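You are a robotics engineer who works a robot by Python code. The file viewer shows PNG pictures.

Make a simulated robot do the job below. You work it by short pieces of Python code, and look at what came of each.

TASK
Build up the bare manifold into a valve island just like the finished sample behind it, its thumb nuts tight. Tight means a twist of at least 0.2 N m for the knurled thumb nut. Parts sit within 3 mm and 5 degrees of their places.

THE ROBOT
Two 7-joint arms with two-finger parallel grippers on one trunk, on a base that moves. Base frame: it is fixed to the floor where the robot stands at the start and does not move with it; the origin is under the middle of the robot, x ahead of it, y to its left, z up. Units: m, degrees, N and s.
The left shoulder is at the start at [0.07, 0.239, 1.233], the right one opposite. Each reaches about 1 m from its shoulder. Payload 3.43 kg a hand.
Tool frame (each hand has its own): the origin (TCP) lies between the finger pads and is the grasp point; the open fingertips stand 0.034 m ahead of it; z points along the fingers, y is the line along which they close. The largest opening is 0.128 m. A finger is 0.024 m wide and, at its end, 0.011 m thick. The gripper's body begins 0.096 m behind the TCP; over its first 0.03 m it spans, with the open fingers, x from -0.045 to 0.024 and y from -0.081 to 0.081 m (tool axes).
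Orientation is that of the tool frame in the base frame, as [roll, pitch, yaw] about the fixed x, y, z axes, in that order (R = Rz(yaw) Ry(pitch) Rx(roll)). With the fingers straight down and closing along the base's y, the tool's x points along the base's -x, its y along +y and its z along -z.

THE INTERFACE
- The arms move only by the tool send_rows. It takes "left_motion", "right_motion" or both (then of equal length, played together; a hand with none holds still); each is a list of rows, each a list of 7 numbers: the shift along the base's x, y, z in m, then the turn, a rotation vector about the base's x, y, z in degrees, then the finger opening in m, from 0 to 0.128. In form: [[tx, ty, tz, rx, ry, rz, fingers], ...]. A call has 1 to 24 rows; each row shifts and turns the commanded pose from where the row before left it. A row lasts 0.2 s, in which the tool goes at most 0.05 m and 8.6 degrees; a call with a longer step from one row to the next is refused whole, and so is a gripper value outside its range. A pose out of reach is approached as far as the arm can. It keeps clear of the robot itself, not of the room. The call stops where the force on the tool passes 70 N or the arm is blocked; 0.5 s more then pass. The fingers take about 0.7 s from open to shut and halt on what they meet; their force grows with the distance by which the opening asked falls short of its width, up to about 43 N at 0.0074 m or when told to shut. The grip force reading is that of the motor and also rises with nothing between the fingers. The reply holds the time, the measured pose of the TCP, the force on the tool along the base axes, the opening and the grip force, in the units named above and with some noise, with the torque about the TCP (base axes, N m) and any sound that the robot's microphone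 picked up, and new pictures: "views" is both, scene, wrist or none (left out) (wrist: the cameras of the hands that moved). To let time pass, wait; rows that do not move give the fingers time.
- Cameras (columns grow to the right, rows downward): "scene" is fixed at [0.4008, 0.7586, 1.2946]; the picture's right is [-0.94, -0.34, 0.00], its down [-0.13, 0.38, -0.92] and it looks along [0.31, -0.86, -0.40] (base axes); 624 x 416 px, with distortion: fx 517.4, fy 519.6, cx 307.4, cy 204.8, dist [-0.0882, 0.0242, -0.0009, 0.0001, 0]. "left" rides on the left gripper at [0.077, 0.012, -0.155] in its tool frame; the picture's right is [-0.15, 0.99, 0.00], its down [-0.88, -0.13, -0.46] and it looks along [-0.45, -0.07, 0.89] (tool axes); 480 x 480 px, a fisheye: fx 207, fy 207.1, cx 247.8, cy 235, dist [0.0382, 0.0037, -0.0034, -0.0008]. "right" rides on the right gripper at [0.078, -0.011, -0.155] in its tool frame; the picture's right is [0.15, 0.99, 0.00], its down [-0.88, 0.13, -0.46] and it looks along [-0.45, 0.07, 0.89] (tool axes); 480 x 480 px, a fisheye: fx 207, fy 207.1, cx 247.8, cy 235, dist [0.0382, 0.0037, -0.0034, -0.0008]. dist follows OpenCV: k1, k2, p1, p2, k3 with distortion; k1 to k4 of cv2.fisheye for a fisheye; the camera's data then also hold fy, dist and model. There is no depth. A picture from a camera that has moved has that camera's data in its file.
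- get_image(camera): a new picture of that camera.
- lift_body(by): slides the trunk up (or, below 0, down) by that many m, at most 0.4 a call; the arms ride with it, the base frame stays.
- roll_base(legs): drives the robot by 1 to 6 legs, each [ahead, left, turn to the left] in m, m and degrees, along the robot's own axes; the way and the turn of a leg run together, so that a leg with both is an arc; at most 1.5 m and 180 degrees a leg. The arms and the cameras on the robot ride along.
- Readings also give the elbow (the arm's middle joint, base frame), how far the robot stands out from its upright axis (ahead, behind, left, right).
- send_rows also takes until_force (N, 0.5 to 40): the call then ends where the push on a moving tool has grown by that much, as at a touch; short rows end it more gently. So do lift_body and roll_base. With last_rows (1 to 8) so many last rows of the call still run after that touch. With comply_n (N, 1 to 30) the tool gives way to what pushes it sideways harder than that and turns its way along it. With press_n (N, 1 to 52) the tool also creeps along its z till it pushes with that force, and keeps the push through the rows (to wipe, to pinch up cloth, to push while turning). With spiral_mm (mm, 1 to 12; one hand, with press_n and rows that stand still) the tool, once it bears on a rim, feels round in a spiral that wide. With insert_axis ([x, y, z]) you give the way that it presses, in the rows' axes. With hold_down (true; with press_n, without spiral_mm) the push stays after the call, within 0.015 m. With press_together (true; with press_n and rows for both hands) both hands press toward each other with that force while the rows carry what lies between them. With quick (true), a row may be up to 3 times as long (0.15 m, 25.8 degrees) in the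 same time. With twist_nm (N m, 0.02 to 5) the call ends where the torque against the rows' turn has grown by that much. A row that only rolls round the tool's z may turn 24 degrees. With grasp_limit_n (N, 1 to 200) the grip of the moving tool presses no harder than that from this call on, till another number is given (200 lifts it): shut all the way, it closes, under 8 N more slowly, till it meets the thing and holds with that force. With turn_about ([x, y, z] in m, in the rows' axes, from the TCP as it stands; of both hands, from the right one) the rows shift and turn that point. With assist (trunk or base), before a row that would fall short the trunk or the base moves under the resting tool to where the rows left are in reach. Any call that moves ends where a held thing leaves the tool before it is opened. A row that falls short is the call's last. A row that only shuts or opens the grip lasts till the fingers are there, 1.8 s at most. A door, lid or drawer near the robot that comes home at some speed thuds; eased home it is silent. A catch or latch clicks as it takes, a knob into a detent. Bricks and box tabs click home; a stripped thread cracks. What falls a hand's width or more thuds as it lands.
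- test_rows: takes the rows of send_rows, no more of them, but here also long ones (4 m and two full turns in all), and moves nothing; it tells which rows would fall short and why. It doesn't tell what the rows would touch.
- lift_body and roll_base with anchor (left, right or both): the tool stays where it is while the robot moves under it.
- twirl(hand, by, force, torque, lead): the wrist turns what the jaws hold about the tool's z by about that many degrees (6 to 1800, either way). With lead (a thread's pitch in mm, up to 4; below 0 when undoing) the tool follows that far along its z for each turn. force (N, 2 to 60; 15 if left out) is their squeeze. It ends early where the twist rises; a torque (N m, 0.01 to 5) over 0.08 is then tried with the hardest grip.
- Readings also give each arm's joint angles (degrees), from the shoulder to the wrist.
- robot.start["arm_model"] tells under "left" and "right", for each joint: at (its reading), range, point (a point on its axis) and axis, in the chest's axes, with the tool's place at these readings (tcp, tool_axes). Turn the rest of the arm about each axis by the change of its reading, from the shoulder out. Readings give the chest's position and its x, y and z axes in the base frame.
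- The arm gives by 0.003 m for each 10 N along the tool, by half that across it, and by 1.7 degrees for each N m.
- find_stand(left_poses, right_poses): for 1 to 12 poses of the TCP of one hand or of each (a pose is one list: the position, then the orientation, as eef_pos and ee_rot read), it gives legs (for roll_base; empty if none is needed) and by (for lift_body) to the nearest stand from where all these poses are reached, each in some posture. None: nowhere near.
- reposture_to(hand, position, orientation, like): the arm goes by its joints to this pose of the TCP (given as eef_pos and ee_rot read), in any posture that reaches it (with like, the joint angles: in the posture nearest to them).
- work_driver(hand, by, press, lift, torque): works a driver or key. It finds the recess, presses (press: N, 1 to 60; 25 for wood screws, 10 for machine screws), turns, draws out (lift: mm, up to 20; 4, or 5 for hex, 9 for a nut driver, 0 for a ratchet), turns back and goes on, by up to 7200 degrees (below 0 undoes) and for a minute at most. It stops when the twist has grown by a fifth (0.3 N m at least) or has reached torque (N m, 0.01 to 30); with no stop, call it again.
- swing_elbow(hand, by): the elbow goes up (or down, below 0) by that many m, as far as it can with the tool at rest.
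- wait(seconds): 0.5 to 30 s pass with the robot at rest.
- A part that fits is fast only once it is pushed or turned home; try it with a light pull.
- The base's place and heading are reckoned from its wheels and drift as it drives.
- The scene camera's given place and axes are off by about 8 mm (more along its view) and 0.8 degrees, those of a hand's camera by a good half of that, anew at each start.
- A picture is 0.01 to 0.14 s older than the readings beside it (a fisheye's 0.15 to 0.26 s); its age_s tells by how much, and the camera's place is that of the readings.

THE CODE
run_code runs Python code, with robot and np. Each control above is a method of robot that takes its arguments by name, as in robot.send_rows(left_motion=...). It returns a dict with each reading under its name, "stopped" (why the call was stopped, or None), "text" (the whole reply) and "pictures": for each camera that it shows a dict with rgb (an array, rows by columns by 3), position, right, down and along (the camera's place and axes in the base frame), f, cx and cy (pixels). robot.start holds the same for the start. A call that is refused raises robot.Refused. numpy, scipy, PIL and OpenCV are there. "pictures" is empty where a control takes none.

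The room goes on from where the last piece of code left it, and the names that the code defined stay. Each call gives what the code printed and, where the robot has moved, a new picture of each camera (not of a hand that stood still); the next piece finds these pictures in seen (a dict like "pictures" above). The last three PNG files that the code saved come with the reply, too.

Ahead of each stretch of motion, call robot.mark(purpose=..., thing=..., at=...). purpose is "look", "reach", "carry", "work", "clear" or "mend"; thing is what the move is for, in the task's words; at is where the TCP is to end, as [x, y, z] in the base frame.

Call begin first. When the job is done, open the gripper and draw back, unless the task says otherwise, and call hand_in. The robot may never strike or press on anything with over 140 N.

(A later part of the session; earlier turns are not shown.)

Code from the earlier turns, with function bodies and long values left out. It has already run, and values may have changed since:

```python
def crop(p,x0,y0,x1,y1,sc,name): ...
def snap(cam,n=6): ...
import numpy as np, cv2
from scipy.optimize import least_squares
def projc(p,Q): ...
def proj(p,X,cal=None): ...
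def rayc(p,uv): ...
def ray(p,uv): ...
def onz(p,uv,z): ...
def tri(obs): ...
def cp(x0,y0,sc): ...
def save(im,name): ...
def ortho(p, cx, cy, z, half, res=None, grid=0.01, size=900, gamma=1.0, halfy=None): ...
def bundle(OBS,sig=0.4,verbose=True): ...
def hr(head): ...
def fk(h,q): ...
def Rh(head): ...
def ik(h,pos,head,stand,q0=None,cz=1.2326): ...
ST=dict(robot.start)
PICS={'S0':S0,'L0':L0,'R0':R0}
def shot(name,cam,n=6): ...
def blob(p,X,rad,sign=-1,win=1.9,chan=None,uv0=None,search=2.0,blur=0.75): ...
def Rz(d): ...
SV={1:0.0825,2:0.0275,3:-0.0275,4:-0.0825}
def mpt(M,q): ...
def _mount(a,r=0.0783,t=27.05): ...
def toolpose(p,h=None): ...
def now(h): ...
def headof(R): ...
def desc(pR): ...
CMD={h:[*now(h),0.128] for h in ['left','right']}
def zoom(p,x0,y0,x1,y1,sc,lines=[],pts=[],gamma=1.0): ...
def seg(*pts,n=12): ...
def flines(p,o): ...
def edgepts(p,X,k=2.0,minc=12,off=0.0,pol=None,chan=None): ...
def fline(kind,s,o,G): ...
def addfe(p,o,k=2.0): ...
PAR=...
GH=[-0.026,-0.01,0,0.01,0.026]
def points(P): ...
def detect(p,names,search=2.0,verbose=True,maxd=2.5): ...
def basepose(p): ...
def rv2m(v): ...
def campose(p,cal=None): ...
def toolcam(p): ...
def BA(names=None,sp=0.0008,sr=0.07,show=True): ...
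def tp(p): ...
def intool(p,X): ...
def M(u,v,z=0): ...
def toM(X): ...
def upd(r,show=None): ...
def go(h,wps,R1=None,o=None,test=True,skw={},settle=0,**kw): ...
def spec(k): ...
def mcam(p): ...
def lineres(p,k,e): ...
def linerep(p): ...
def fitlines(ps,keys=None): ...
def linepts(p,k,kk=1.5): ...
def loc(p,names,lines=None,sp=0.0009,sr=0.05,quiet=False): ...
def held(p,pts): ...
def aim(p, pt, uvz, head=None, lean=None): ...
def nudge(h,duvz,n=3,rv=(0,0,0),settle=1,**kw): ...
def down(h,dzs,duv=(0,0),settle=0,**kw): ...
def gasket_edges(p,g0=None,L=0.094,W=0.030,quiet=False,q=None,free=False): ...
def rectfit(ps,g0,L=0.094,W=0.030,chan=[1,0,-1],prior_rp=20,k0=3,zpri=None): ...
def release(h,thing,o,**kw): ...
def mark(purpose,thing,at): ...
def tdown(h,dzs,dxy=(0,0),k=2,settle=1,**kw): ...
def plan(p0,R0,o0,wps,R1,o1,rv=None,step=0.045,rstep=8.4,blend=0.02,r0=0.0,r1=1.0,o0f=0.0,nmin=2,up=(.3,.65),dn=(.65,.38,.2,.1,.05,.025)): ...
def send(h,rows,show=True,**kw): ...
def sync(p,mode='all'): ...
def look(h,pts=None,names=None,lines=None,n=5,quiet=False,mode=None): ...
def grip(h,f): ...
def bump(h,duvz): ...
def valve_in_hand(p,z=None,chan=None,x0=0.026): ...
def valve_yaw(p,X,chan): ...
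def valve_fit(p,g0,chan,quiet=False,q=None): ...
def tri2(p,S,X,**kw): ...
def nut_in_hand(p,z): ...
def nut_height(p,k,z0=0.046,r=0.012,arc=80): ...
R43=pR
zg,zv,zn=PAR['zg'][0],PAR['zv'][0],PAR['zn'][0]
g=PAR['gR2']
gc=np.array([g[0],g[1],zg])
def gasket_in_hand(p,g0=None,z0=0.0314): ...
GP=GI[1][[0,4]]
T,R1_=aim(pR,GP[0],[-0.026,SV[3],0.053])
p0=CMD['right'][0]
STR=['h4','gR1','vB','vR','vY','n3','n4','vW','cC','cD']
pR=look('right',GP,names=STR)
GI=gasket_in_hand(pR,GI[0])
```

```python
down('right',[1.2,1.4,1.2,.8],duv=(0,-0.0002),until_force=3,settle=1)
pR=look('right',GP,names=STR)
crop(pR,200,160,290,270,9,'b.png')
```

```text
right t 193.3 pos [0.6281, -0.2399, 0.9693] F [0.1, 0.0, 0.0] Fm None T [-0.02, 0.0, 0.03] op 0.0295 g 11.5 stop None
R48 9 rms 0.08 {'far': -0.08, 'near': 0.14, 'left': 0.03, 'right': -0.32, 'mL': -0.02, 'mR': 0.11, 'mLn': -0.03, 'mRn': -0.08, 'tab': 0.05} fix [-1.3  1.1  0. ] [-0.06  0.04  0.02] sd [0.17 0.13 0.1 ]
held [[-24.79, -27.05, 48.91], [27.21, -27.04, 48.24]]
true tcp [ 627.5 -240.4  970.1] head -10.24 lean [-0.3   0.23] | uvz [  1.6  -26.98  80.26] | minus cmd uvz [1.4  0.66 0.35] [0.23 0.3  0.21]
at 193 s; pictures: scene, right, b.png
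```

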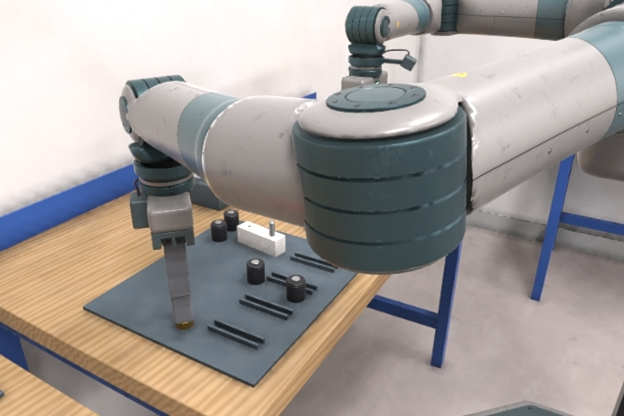

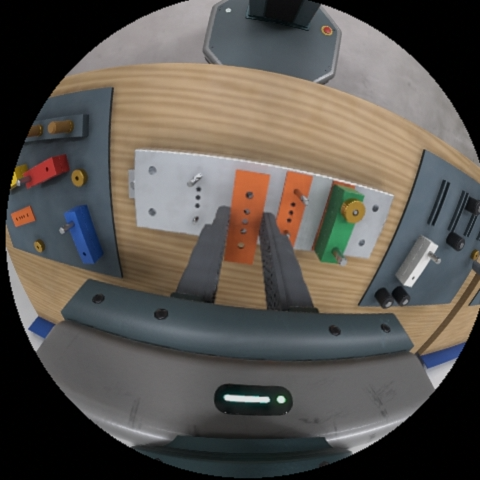

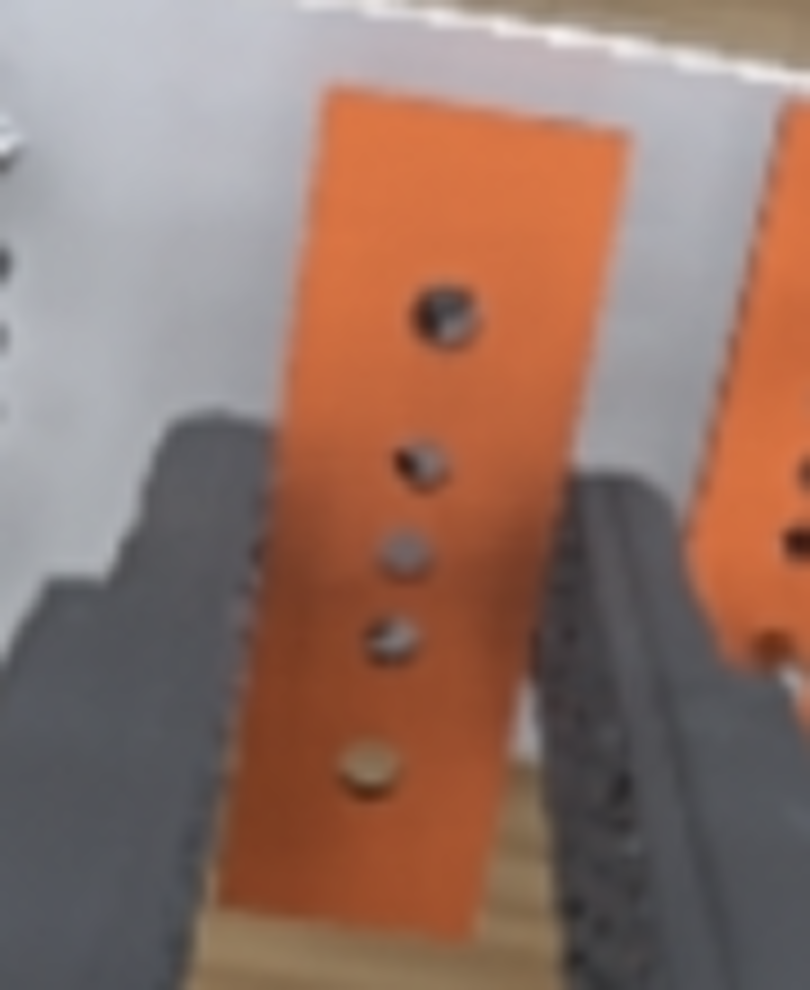

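```python
down('right',[0,.2,.4,.6,.8,1,1,1.2,1.5],duv=(-0.0010,-0.0004),until_force=3)
pR=look('right',GP,names=STR)
crop(pR,200,160,290,270,9,'b.png')
```

```text
right t 195.5 pos [0.6261, -0.2422, 0.9632] F [0.6, 1.4, -0.3] Fm None T [0.04, -0.02, -0.07] op 0.0295 g 11.5 stop None
R49 8 rms 0.08 {'far': 0.01, 'near': 0.16, 'left': 0.05, 'right': -0.31, 'mL': -0.02, 'mR': 0.1, 'mLn': -0.13, 'mRn': 0.01, 'tab': 0.07} fix [-1.4  0.3  1.2] [-0.07  0.03 -0.06] sd [0.16 0.13 0.1 ]
held [[-26.52, -28.23, 42.52], [25.48, -28.27, 41.87]]
true tcp [ 625.6 -241.4  963.7] head -10.29 lean [-0.27  0.35] | uvz [ -0.13 -28.26  73.88] | minus cmd uvz [ 0.66 -0.22  0.67] [0.35 0.27 0.16]
at 196 s; pictures: scene, right, b.png
```

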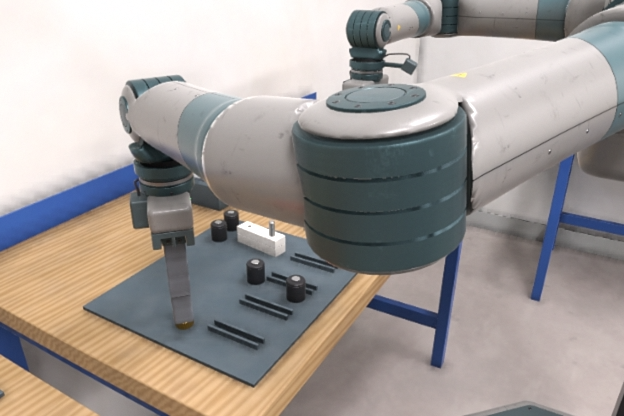

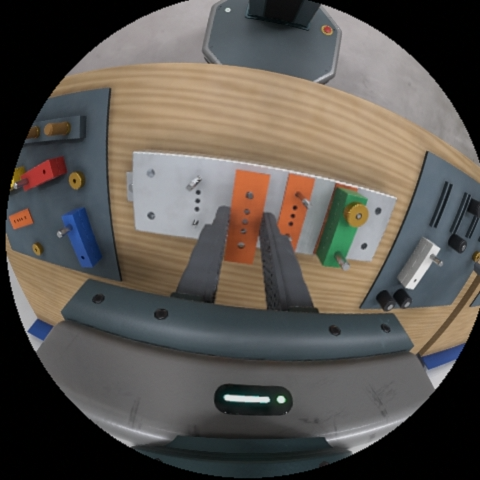

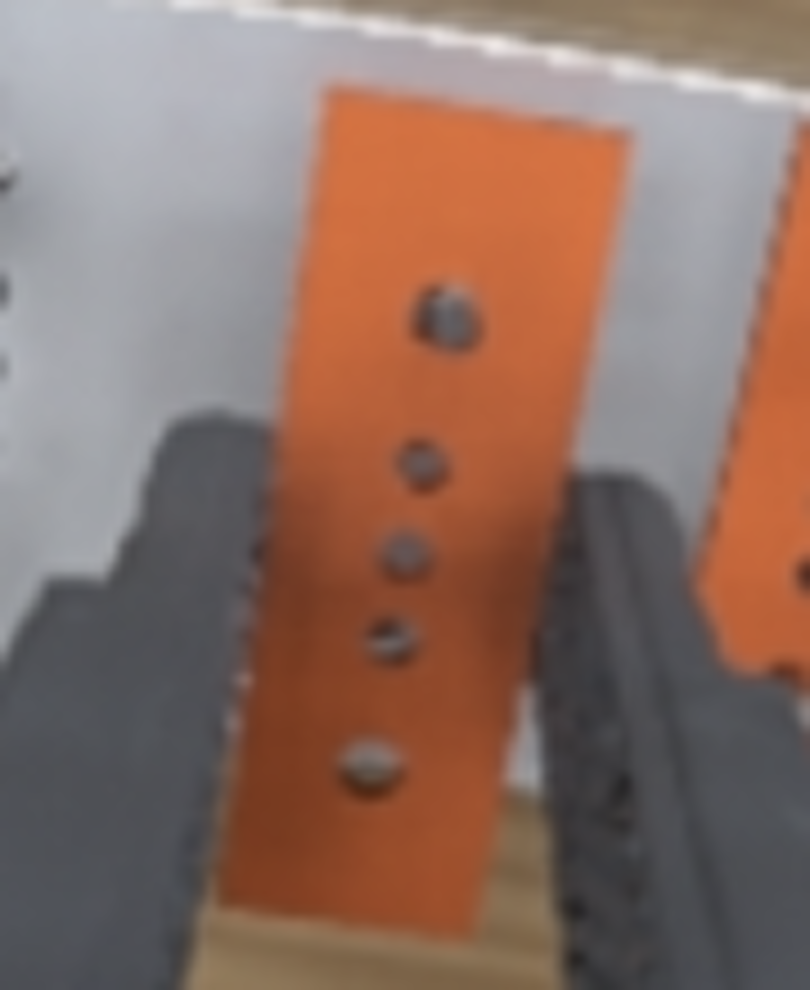

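```python
down('right',[2,3,4,4,4,3,2,1.5,1.2,1.2,1.2,1.5,2,2,2,1.5,1,.7,.5,.4],duv=(0.0004,0.0007),until_force=3.5,settle=1)
pR=look('right',GP,names=STR);g,GE=gasket_edges(pR,[0,0,.0306,0,0,0],free=True)
crop(pR,200,160,290,270,9,'b.png')
```

```text
right t 197.1 pos [0.6259, -0.2394, 0.9534] F [-0.6, -0.9, -1.3] Fm None T [-0.04, 0.04, 0.02] op 0.0295 g 11.9 stop stopped in row 5 (right hand): the force on the tool changed by as much as was asked; the commanded pose now lies on the row's line, as far along as the tool got
R50 8 rms 0.10 {'far': -0.16, 'near': 0.14, 'left': 0.02, 'right': -0.22, 'mL': -0.02, 'mR': 0.1, 'mLn': -0.09, 'mRn': -0.06, 'tab': 0.1} fix [ 2.   1.1 -1.9] [-0.1   0.05 -0.05] sd [0.16 0.13 0.1 ]
held [[-25.67, -27.06, 31.2], [26.32, -27.02, 30.51]]
true tcp [ 626.7 -240.2  952.4] head -10.21 lean [-0.35  0.18] | uvz [  0.73 -26.94  62.54] | minus cmd uvz [1.13 0.4  6.33] [0.18 0.35 0.25]
gasket [ 0.78 -0.24 30.6 ] rpy [ 0.04 -1.29  0.23] [92.74 29.78] [20, 20, 20, 20, 10, 20]
at 197 s; pictures: scene, right, b.png
```

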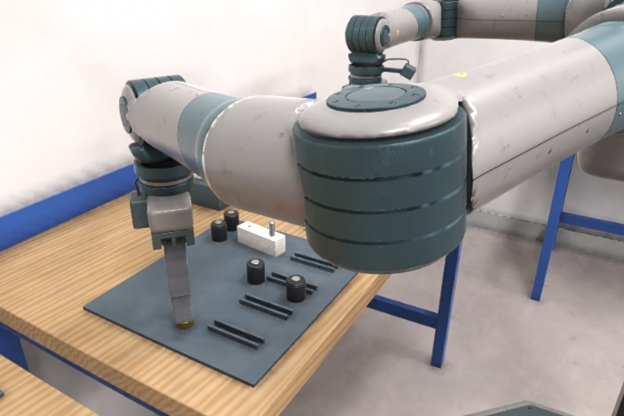

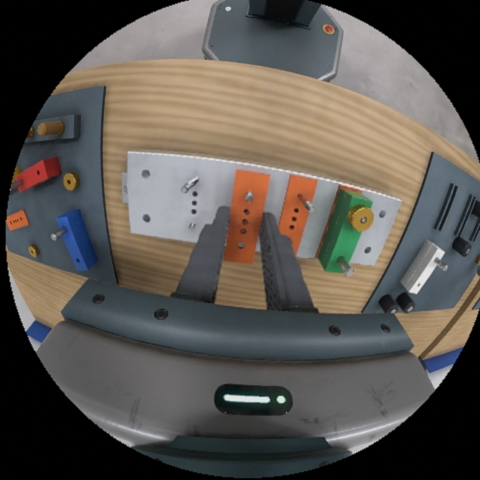

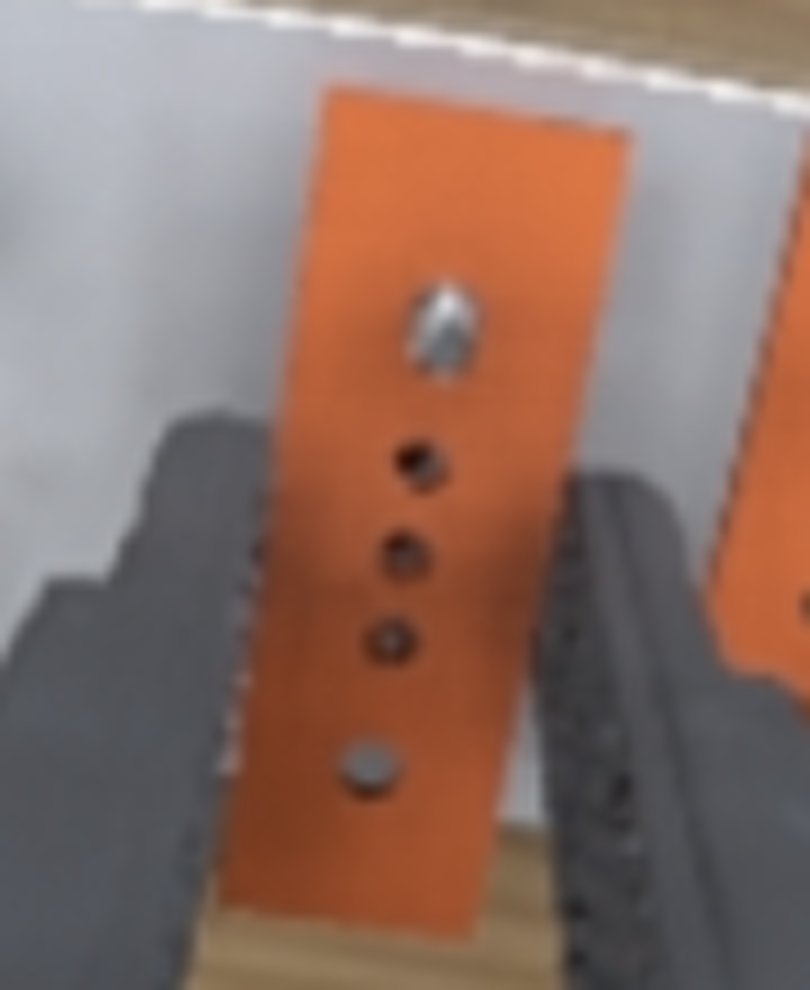

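```python
sync(pR,'z')
down('right',[2,3,3,3,2,1.5,1.2,1.2,1.5,2,2,2,1.5,1,.7,.5,.4,.4],duv=(-0.0001,-0.0002),until_force=5,settle=1)
pR=look('right',GP,names=STR);g,GE=gasket_edges(pR,[0,0,.0306,0,0,0],free=True)
crop(pR,200,160,290,270,9,'b.png')
```

```text
true tcp [ 626.7 -240.2  952.4] head -10.21 lean [-0.35  0.18] | uvz [  0.73 -26.94  62.54] | minus cmd uvz [1.13 0.4  6.33] [0.18 0.35 0.25]
right t 201.0 pos [0.626, -0.2395, 0.9238] F [0.0, -0.5, 2.0] Fm None T [-0.09, 0.01, -0.02] op 0.0295 g 11.4 stop None
R51 6 rms 0.09 {'far': -0.05, 'near': 0.18, 'left': 0.01, 'right': -0.34, 'mL': -0.01, 'mR': 0.14, 'mLn': -0.29, 'tab': -0.01} fix [ 0.4  0.6 -0.4] [ 0.    0.02 -0.07] sd [0.15 0.12 0.09]
held [[-26.76, -27.57, 3.44], [25.24, -27.53, 2.87]]
true tcp [ 625.5 -240.5  924.7] head -10.21 lean [-0.21  0.19] | uvz [ -0.43 -27.47  34.84] | minus cmd uvz [0.07 0.07 1.2 ] [0.19 0.21 0.25]
gasket [ 0.59 -0.2  30.6 ] rpy [0.   0.33 0.09] [93.37 29.6 ] [20, 20, 20, 20, 14, 20]
at 201 s; pictures: scene, right, b.png
```

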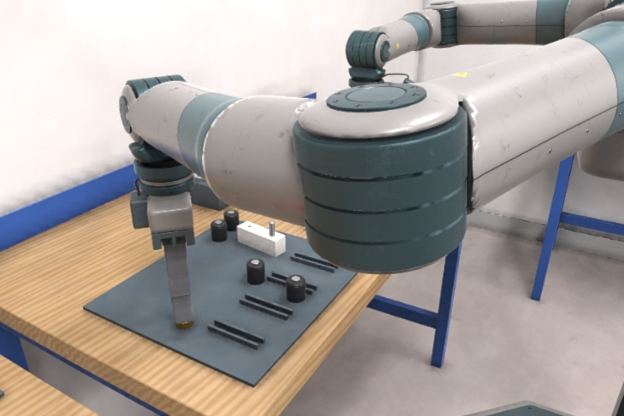

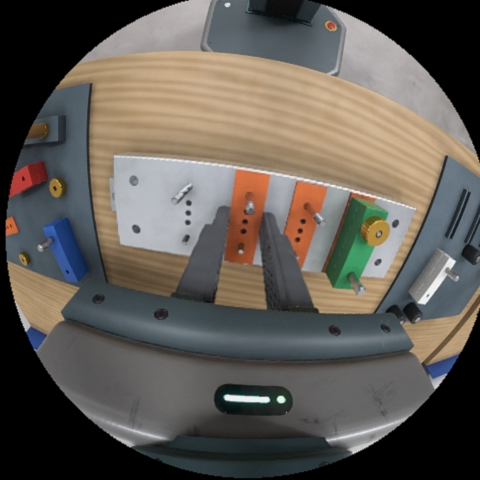

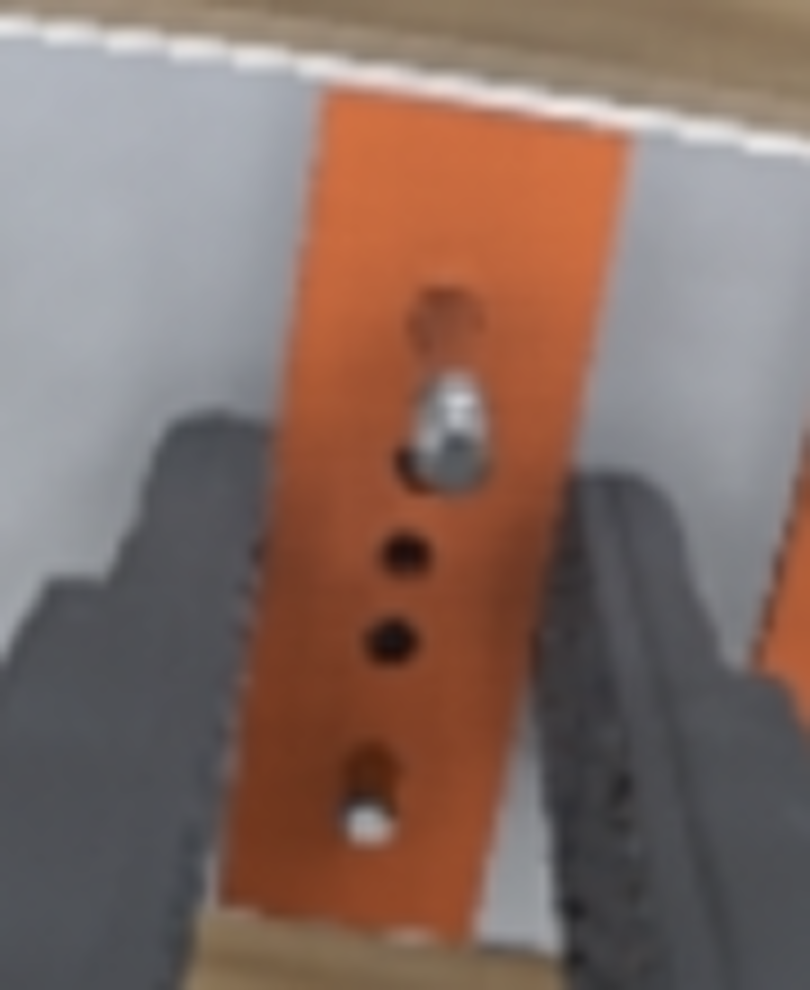

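```python
release('right','gasket',0.038)
g=PAR['gR1'];gc=np.array([g[0],g[1],zg]);TG=gc+[0,0,0.0314];p0=CMD['right'][0]
bump('right',[0,0,0.5])
mark('reach','gasket',TG)
go('right',[[p0[0],p0[1],0.99],[TG[0],TG[1],0.98],TG+[0,0,0.009]],g[2],0.040,blend=0.025,r0=0.11,r1=0.85,dn=(.6,.33,.17,.08,.04))
STM=['h4','gR1','vB','vR','vY','n3','n4']
pR=look('right',names=STM,lines=[]);print(intool(pR,gc)*1000)
crop(pR,160,140,340,320,6,'b.png')
```

```text
right t 201.6 pos [0.6261, -0.2402, 0.9245] F [0.4, -1.0, 2.5] Fm [-0.54, -0.31, 2.15] T [-0.06, 0.0, -0.03] op 0.0385 g 0.0 stop None
right t 205.6 pos [0.6259, -0.6859, 0.9118] F [0.2, 0.4, 0.3] Fm None T [0.02, -0.03, -0.01] op 0.0385 g 0.0 stop None
R52 9 rms 0.19 {} fix [1.6 0.4 2. ] [-0.04  0.01 -0.03] sd [0.16 0.16 0.1 ]
true tcp [ 626.4 -686.1  911.7] head -84.32 lean [ 0.26 -0.07] | uvz [  81.31 -465.52   21.78] | minus cmd uvz [ 1.48 -0.57  2.26] [-0.07 -0.26  0.16]
[ 1.0319 -1.449  42.648 ]
at 206 s; pictures: scene, right, b.png
```

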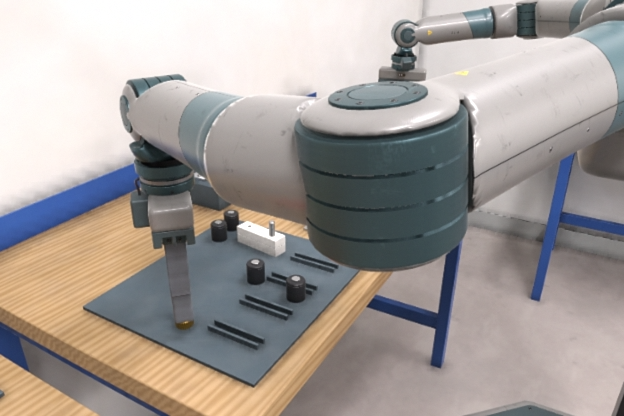

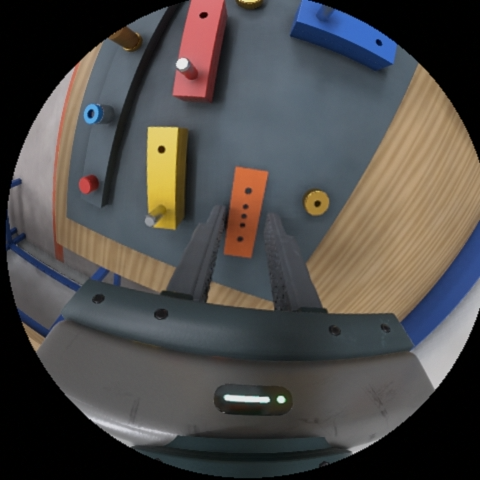

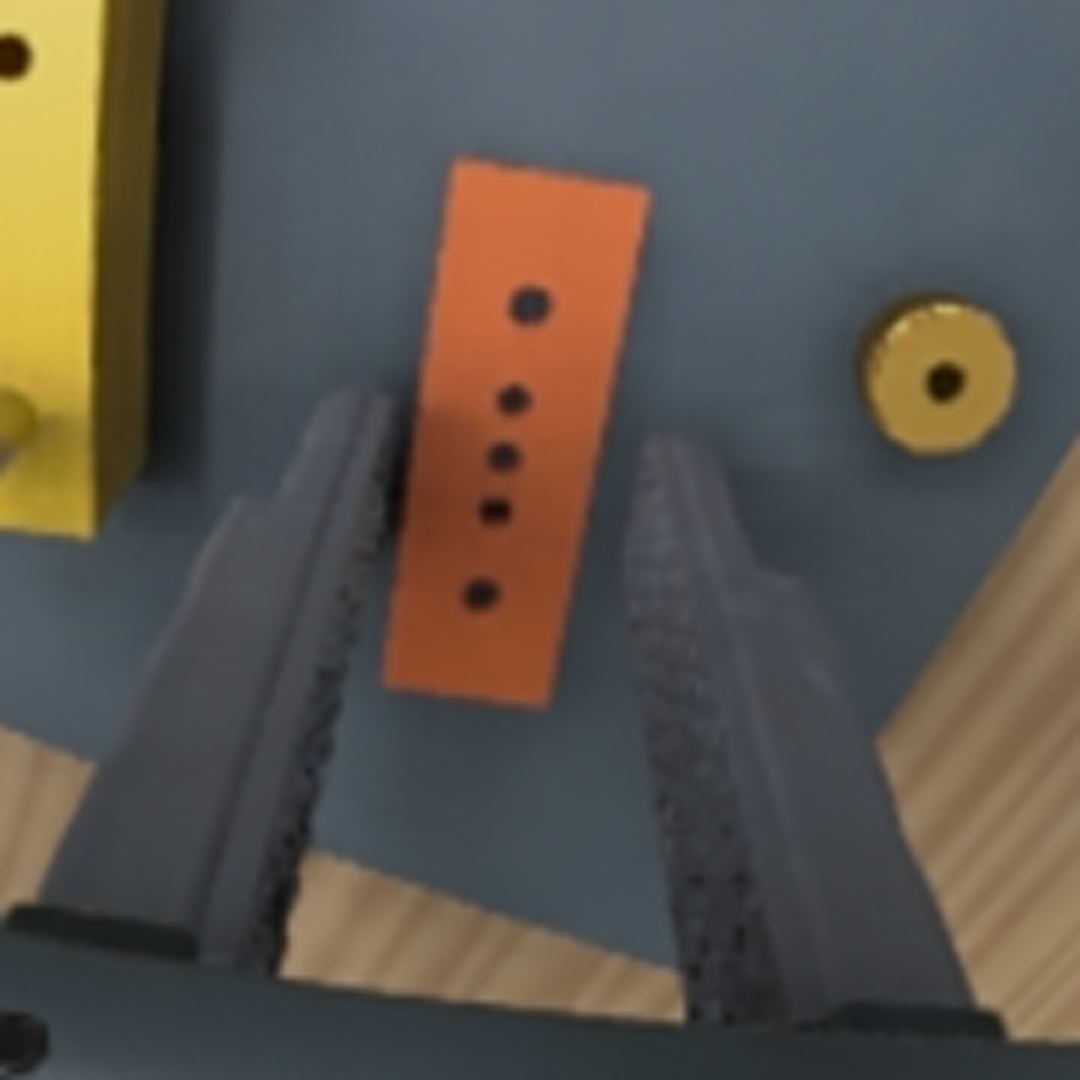

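```python
CMD['right'][2]=0.0385
tdown('right',[2,3,3,1.8,1,.5],(0.0,-0.0007),settle=2)
pR=look('right',names=STM,lines=[]);print(intool(pR,gc)*1000)
```

```text
right t 207.3 pos [0.6243, -0.6863, 0.8995] F [0.7, -1.0, 3.6] Fm [0.51, -1.27, 3.83] T [-0.02, 0.12, 0.06] op 0.0384 g 0.0 stop None
R53 7 rms 0.20 {} fix [0.7 1.2 0.8] [-0.02 -0.02 -0.07] sd [0.17 0.17 0.18]
true tcp [ 625.1 -685.6  900.6] head -84.21 lean [ 0.23 -0.13] | uvz [  80.  -465.2   10.7] | minus cmd uvz [ 0.84 -0.06  2.47] [-0.13 -0.23  0.27]
[ 0.3744 -0.2099 31.5713]
at 207 s; pictures: scene, right
```

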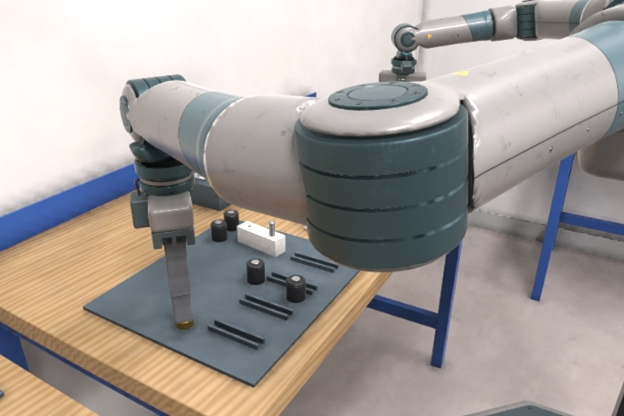

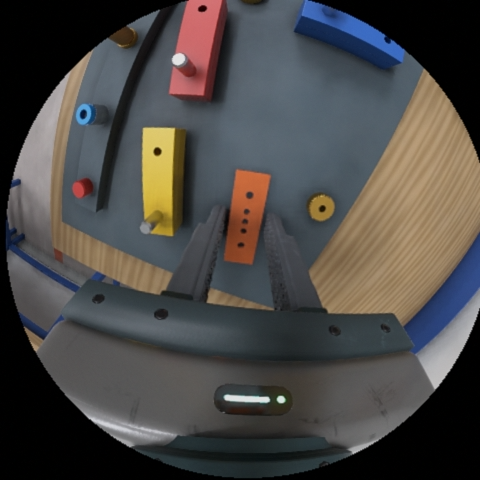

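```python
LM={}
_points=points;_spec=spec
def points(P):
    D=_points(P)
    for k,(Q,s) in LM.items(): D[k]=mpt(P['MAN'],Q)
    return D
def spec(k): return LM[k][1] if k in LM else _spec(k)
def addlm(k,Q,sp,pics):
    o=[]
    for n_ in pics:
        q=mcam(PICS[n_]);b=blob(q,Q,search=1,**sp)
        if b and b['amp']>18 and b['err']<.07*b['amp']+.5: o.append(onz(q,b['uv'],Q[2]))
    if o: print(k,np.round(np.mean(o,0)*1000,2),np.round(np.std(o,0)*1000,2),len(o));LM[k]=(np.mean(o,0),sp)
for j in range(3): addlm('k2%d'%j,np.array([(j-1)*.01,0.027,0.003]),dict(rad=.0025,chan=[1,0,0]),['R47','R48','R49','R50','R51'])
grip('right',13)
pR=look('right',names=['vB','vR','vY','n4'],lines=[]);GI=gasket_in_hand(pR,z0=0.0315)
assert 0.028<ST['right_opening']<0.031
bump('right',[0.8,0.1,0.0])
GP=GI[1][[0,4]]
T,R1_=aim(pR,GP[0],[-0.026,SV[4],0.053]);p0=CMD['right'][0]
mark('carry','gasket',T-[0,0,0.05])
go('right',[[p0[0],p0[1],0.985],[T[0],T[1],0.995],T],R1_,step=0.03,blend=0.022,r0=0.1,r1=0.85,up=(.2,.45,.75),dn=(.75,.5,.3,.17,.09,.04),settle=0)
STR=['k','vB','vR','vY','n3','n4','vW','cC','cD']
pR=look('right',GP,names=STR);GI=gasket_in_hand(pR,GI[0],z0=0.0315);print(held(pR,GI[1][[0,4]])*1000)
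crop(pR,200,160,290,270,9,'b.png')
```

```text
k20 [-9.92 27.08  3.  ] [0.07 0.08 0.  ] 5
k21 [ 0.29 27.06  3.  ] [0.09 0.06 0.  ] 5
k22 [10.23 27.02  3.  ] [0.07 0.11 0.  ] 5
right t 208.3 pos [0.6245, -0.6858, 0.8994] F [-1.6, -0.6, 4.3] Fm [-0.64, -0.67, 4.5] T [-0.02, 0.03, -0.02] op 0.0294 g 10.7 stop None
R54 3 rms 0.17 {} fix [-0.2  2.   1.3] [ 0.03  0.01 -0.11] sd [0.16 0.16 0.14]
true tcp [ 625.4 -685.   900.7] head -84.21 lean [ 0.04 -0.08] | uvz [  80.14 -464.6    10.87] | minus cmd uvz [0.98 0.54 2.64] [-0.08 -0.04  0.28]
gasket in hand [-0.24 -0.2  31.75] [0.05 0.4 ] w [1. 1. 1. 1. 1.] rms 0.13
right t 213.1 pos [0.6166, -0.2941, 0.9738] F [0.0, 0.7, -0.1] Fm None T [0.0, 0.0, 0.0] op 0.0293 g 10.1 stop None
R55 7 rms 0.05 {'far': -0.13, 'near': 0.01, 'left': -0.09, 'right': -0.31, 'mL': -0.0, 'mR': 0.07, 'mLn': -0.09, 'mRn': 0.05, 'tab': -0.0} fix [-0.1 -0.7  1. ] [-0.01  0.01 -0.04] sd [0.19 0.16 0.09]
held [[-24.38, -82.4, 53.61], [27.62, -82.14, 53.05]]
true tcp [ 617.4 -294.7  974.9] head -10.12 lean [-0.17  0.31] | uvz [  1.5  -82.23  85.08] | minus cmd uvz [1.74 0.1  0.51] [0.31 0.17 0.34]
gasket in hand [-0.33 -0.19 31.8 ] [0.34 0.36] w [1. 1. 1. 1. 1.] rms 0.14
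[[-24.2926 -82.2649  53.5406]
 [ 27.7047 -82.2638  53.0161]]
at 213 s; pictures: scene, right, b.png
```

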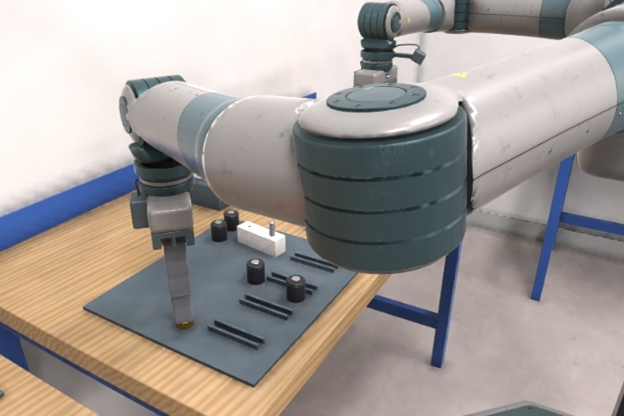

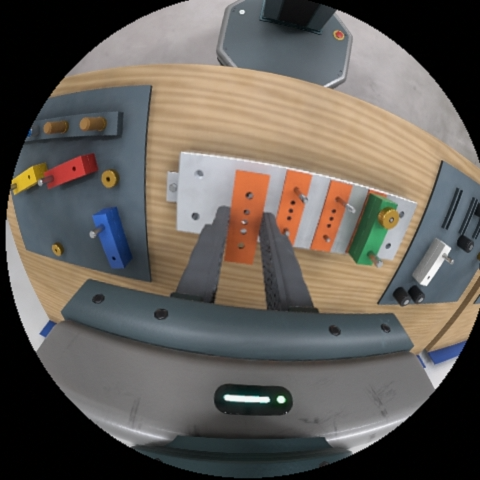

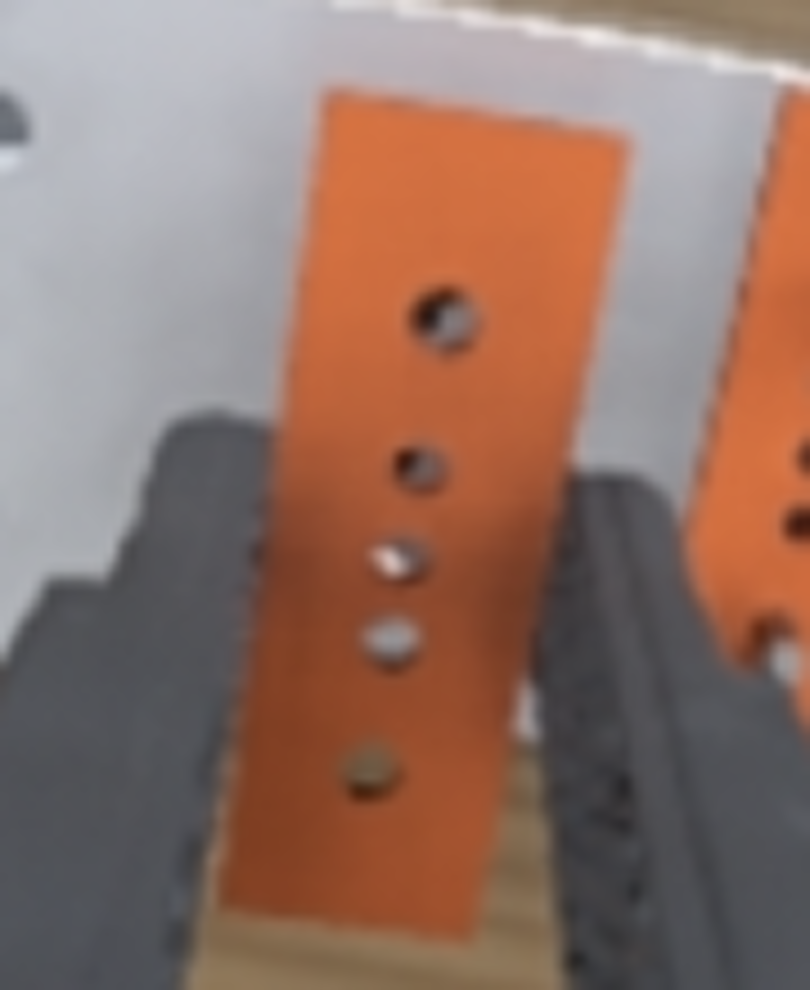

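```python
down('right',[1.2,1.4,1.2,.8],duv=(-0.0013,0.0002),until_force=3,settle=1)
pR=look('right',GP,names=STR)
crop(pR,200,160,290,270,9,'b.png')
```

```text
right t 214.2 pos [0.615, -0.2931, 0.9706] F [-0.4, -0.3, 0.0] Fm None T [0.02, 0.01, -0.02] op 0.0293 g 10.9 stop None
R56 8 rms 0.08 {'far': 0.0, 'near': 0.07, 'left': -0.02, 'right': -0.27, 'mL': -0.07, 'mR': 0.21, 'mLn': -0.12, 'mRn': 0.06, 'tab': 0.07} fix [-1.  -0.7  0.8] [-0.1   0.01 -0.01] sd [0.18 0.15 0.09]
held [[-26.64, -81.7, 49.79], [25.35, -81.42, 49.24]]
true tcp [ 615.3 -293.7  971.1] head -10.10 lean [-0.14  0.39] | uvz [ -0.77 -81.56  81.27] | minus cmd uvz [0.77 0.57 1.3 ] [0.39 0.14 0.36]
at 214 s; pictures: scene, right, b.png
```

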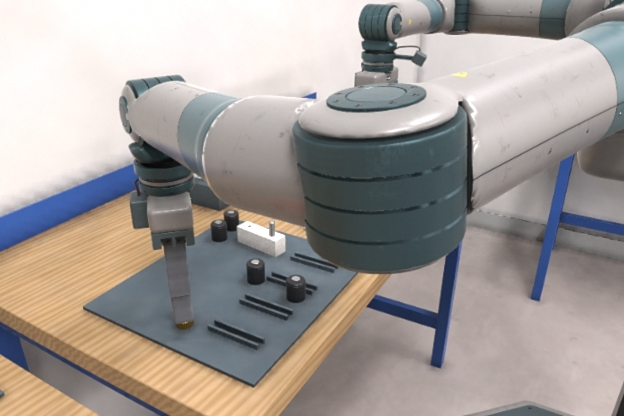

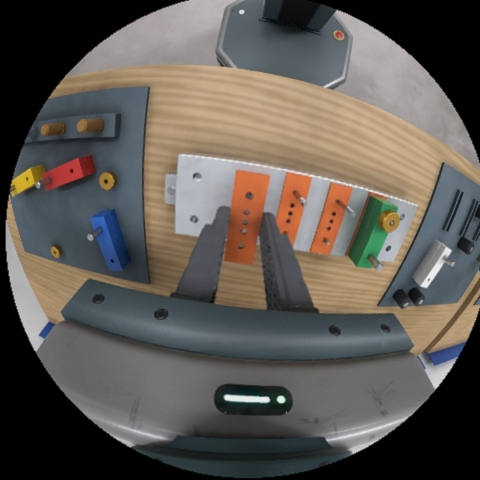

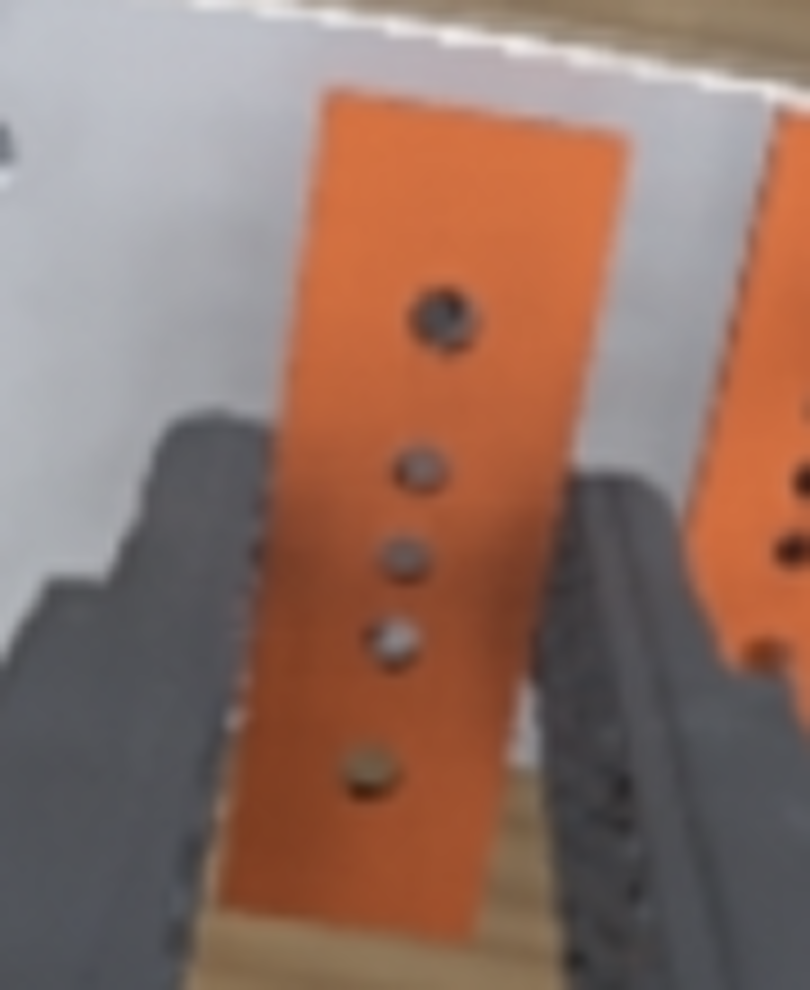

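```python
down('right',[.2,.4,.5,.7,.8,1,1,1.2,1.5],duv=(0.0003,-0.00045),until_force=3)
pR=look('right',GP,names=STR)
crop(pR,200,160,290,270,9,'b.png')
```

```text
right t 216.4 pos [0.6163, -0.2951, 0.962] F [-0.4, 0.3, -0.3] Fm None T [0.02, 0.01, 0.01] op 0.0293 g 10.5 stop None
R57 9 rms 0.07 {'far': -0.04, 'near': 0.09, 'left': -0.04, 'right': 0.05, 'mL': -0.04, 'mR': 0.14, 'mLn': -0.07, 'mRn': 0.05, 'tab': 0.12} fix [-0.1  1.7  2.1] [-0.08  0.07 -0.04] sd [0.16 0.14 0.09]
held [[-26.32, -82.85, 42.44], [25.68, -82.59, 41.88]]
true tcp [ 615.4 -294.8  963.8] head -10.12 lean [-0.15  0.37] | uvz [ -0.44 -82.71  73.91] | minus cmd uvz [ 0.8  -0.14  1.25] [0.37 0.15 0.34]
at 216 s; pictures: scene, right, b.png
```

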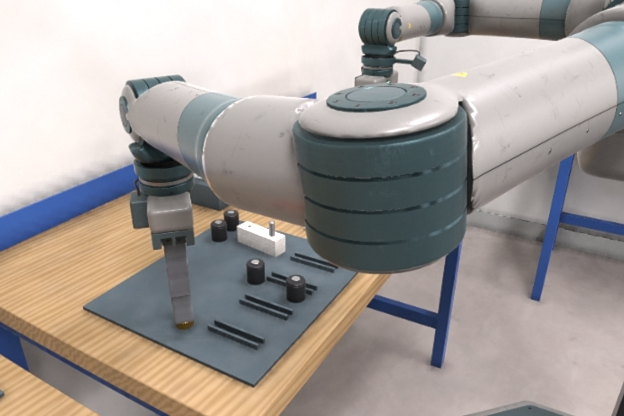

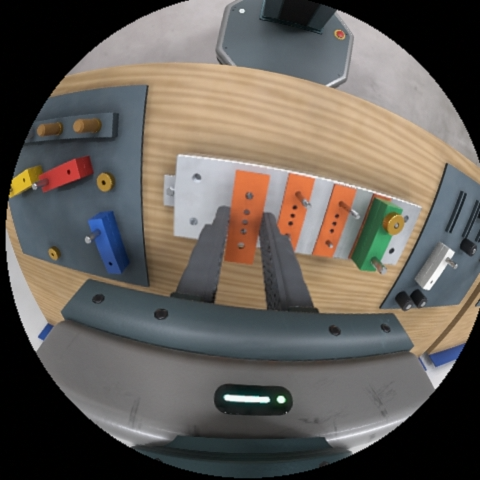

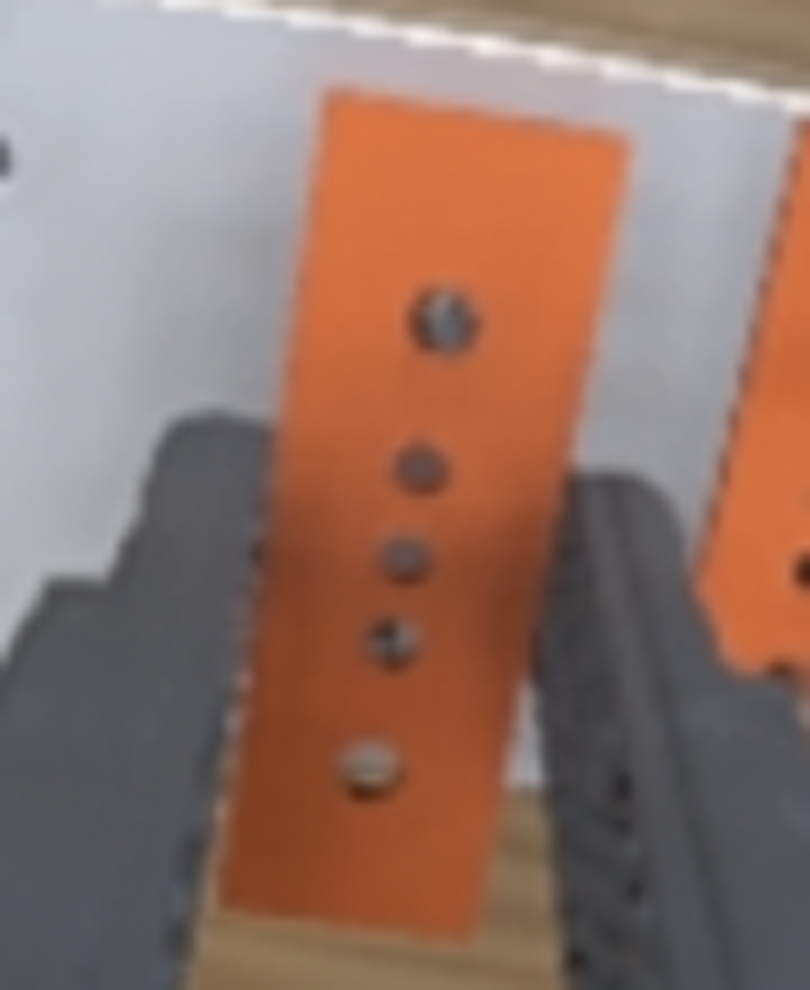

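```python
down('right',[2,3,4,4,4,3,2,1.5,1.2,1.2,1.2,1.5,2,2,2,1.5,1,.7,.5,.4],duv=(0.0001,0.0),until_force=5,settle=1)
pR=look('right',GP,names=STR);g,GE=gasket_edges(pR,[0,0,.0306,0,0,0],free=True)
crop(pR,200,160,290,270,9,'b.png')
R44=PICS['R44']
def valve_dir(p,k,d0):
    h=np.r_[PAR[k],zv];X=h+Rz(d0)@[.052,0,.0255]
    b=blob(p,X,rad=.0042,sign=1,win=1.35,search=4,chan={'vB':[1,0,0],'vR':[0,0,1],'vY':[0,0,1]}[k]);Y=onz(p,b['uv'],X[2])-h
    a=np.degrees(np.arctan2(Y[1],Y[0]));print(k,round(a,2),round(np.hypot(*Y[:2])*1000,2),round(b['amp']));return a
for n_ in ['R43','R44','R46']:
    valve_dir(PICS[n_],'vB',-178);valve_dir(PICS[n_],'vR',-84);valve_dir(PICS[n_],'vY',-83)
valve_dir(PICS['R52'],'vY',-83);
```

```text
right t 220.8 pos [0.615, -0.2935, 0.9244] F [-0.5, -2.1, 1.8] Fm None T [-0.06, -0.07, -0.06] op 0.0293 g 10.8 stop None
R58 5 rms 0.08 {'far': 0.0, 'near': 0.16, 'left': -0.28, 'right': -0.02, 'mL': -0.03, 'mR': 0.24, 'mRn': -0.0, 'tab': 0.1} fix [1.  0.3 1.6] [-0.06  0.04  0.06] sd [0.16 0.15 0.08]
held [[-26.23, -82.33, 3.43], [25.77, -82.12, 2.98]]
true tcp [ 615.5 -294.3  924.8] head -10.17 lean [-0.06  0.28] | uvz [ -0.42 -82.17  34.95] | minus cmd uvz [0.73 0.4  0.99] [0.28 0.05 0.29]
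gasket [ 0.2  -0.21 30.6 ] rpy [0.05 0.26 0.09] [93.51 29.62] [20, 20, 20, 20, 16, 20]
vB -178.4 52.13 90
vR -84.55 51.74 142
vY -83.35 52.12 55
vB -178.6 52.24 78
vR -84.51 51.62 129
vY -82.72 50.75 64
vB -178.14 52.29 79
vR -84.51 51.78 143
vY -82.7 50.85 63
vY -83.46 51.94 61
at 221 s; pictures: scene, right, b.png
```

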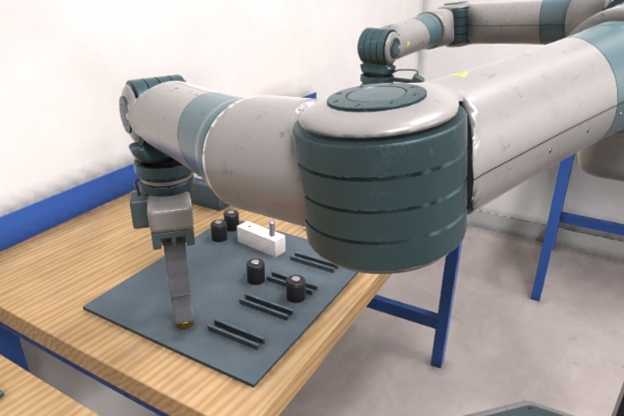

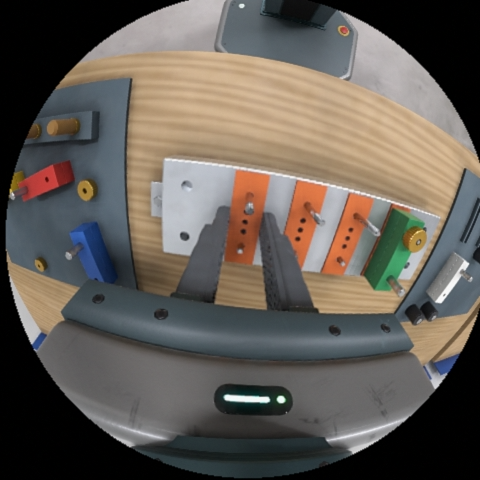

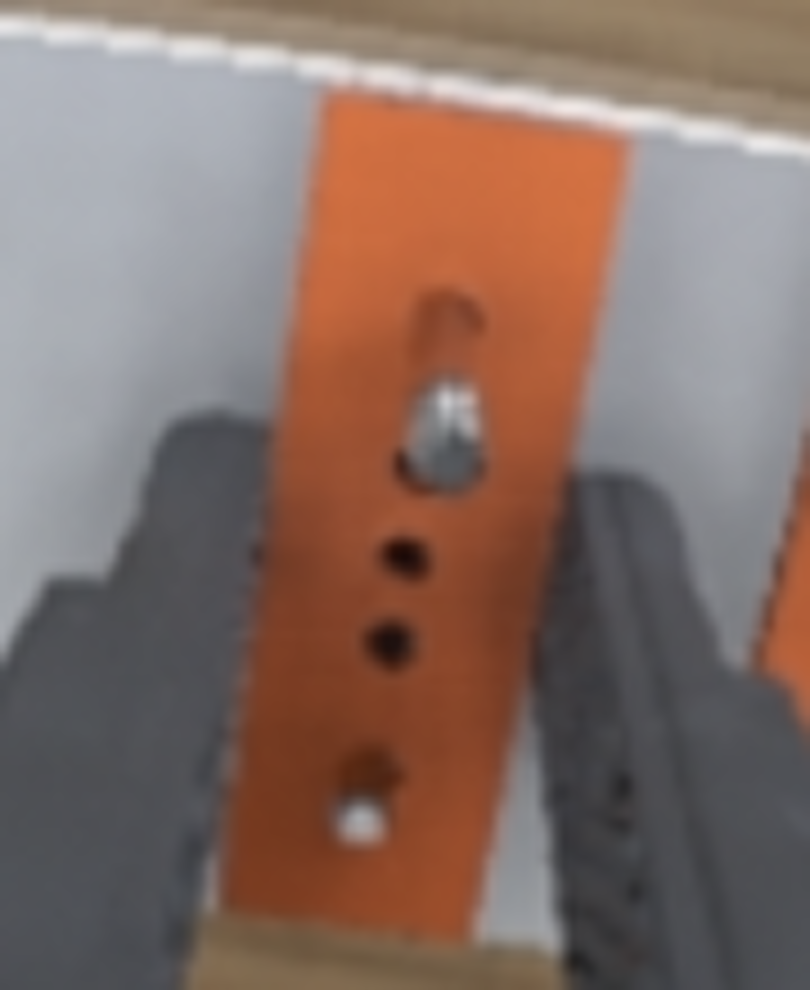

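```python
for j in range(3): addlm('k3%d'%j,np.array([(j-1)*.01-.0005,-0.0275,0.003]),dict(rad=.0025,chan=[1,0,0]),['R55','R56','R57','R58'])
release('right','gasket',0.038)
bump('right',[0.7,0.1,0.6])
def vcen(k,a): return np.r_[PAR[k],zv]+Rz(a)@[.026,0,0]
vc=vcen('vB',-178.4);TG=vc+[0,0,0.012];p0=CMD['right'][0]
mark('reach','blue valve',TG)
rows=go('right',[[p0[0],p0[1],0.99],[TG[0],TG[1],0.985],TG+[0,0,0.03]],-178.4,0.042,blend=0.025,r0=0.07,r1=0.95,rstep=8.55,up=(.4,),dn=(.5,.15),test='only');print(np.sum(rows,0))
send('right',rows)
pR=look('right',names=['k','vB','vR','vY','n3','n4'],lines=['mR','far','right']);print(intool(pR,vc)*1000)
crop(pR,160,140,340,320,6,'b.png')
```

```text
k30 [-10.68 -27.61   3.  ] [0.04 0.1  0.  ] 4
k31 [ -0.4 -27.6   3. ] [0.09 0.08 0.  ] 4
k32 [  9.47 -27.57   3.  ] [0.07 0.14 0.  ] 4
right t 221.4 pos [0.6151, -0.293, 0.9243] F [-0.4, -0.4, 2.4] Fm [-0.2, -0.64, 2.31] T [-0.04, 0.0, -0.04] op 0.0387 g 0.1 stop None
test: 23 every row is in reach
[   0.0478   -0.1993    0.0135   -0.       -0.     -167.9447    0.966 ]
right t 226.5 pos [0.6625, -0.4924, 0.9388] F [0.0, -0.2, -0.2] Fm None T [-0.02, 0.03, -0.04] op 0.0423 g 0.0 stop None
R59 9 rms 0.13 {'mR': -0.09, 'far': -0.75, 'right': -0.17} fix [-0.3 -0.7  2.9] [ 0.09 -0.02  0.07] sd [0.18 0.16 0.14]
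true tcp [ 662.8 -494.1  941.9] head -178.01 lean [-0.08 -0.16] | uvz [  82.33 -270.08   52.02] | minus cmd uvz [-0.41 -0.31  3.94] [-0.16  0.08  0.39]
[ 0.5383 -0.3441 45.9344]
at 226 s; pictures: scene, right, b.png
```

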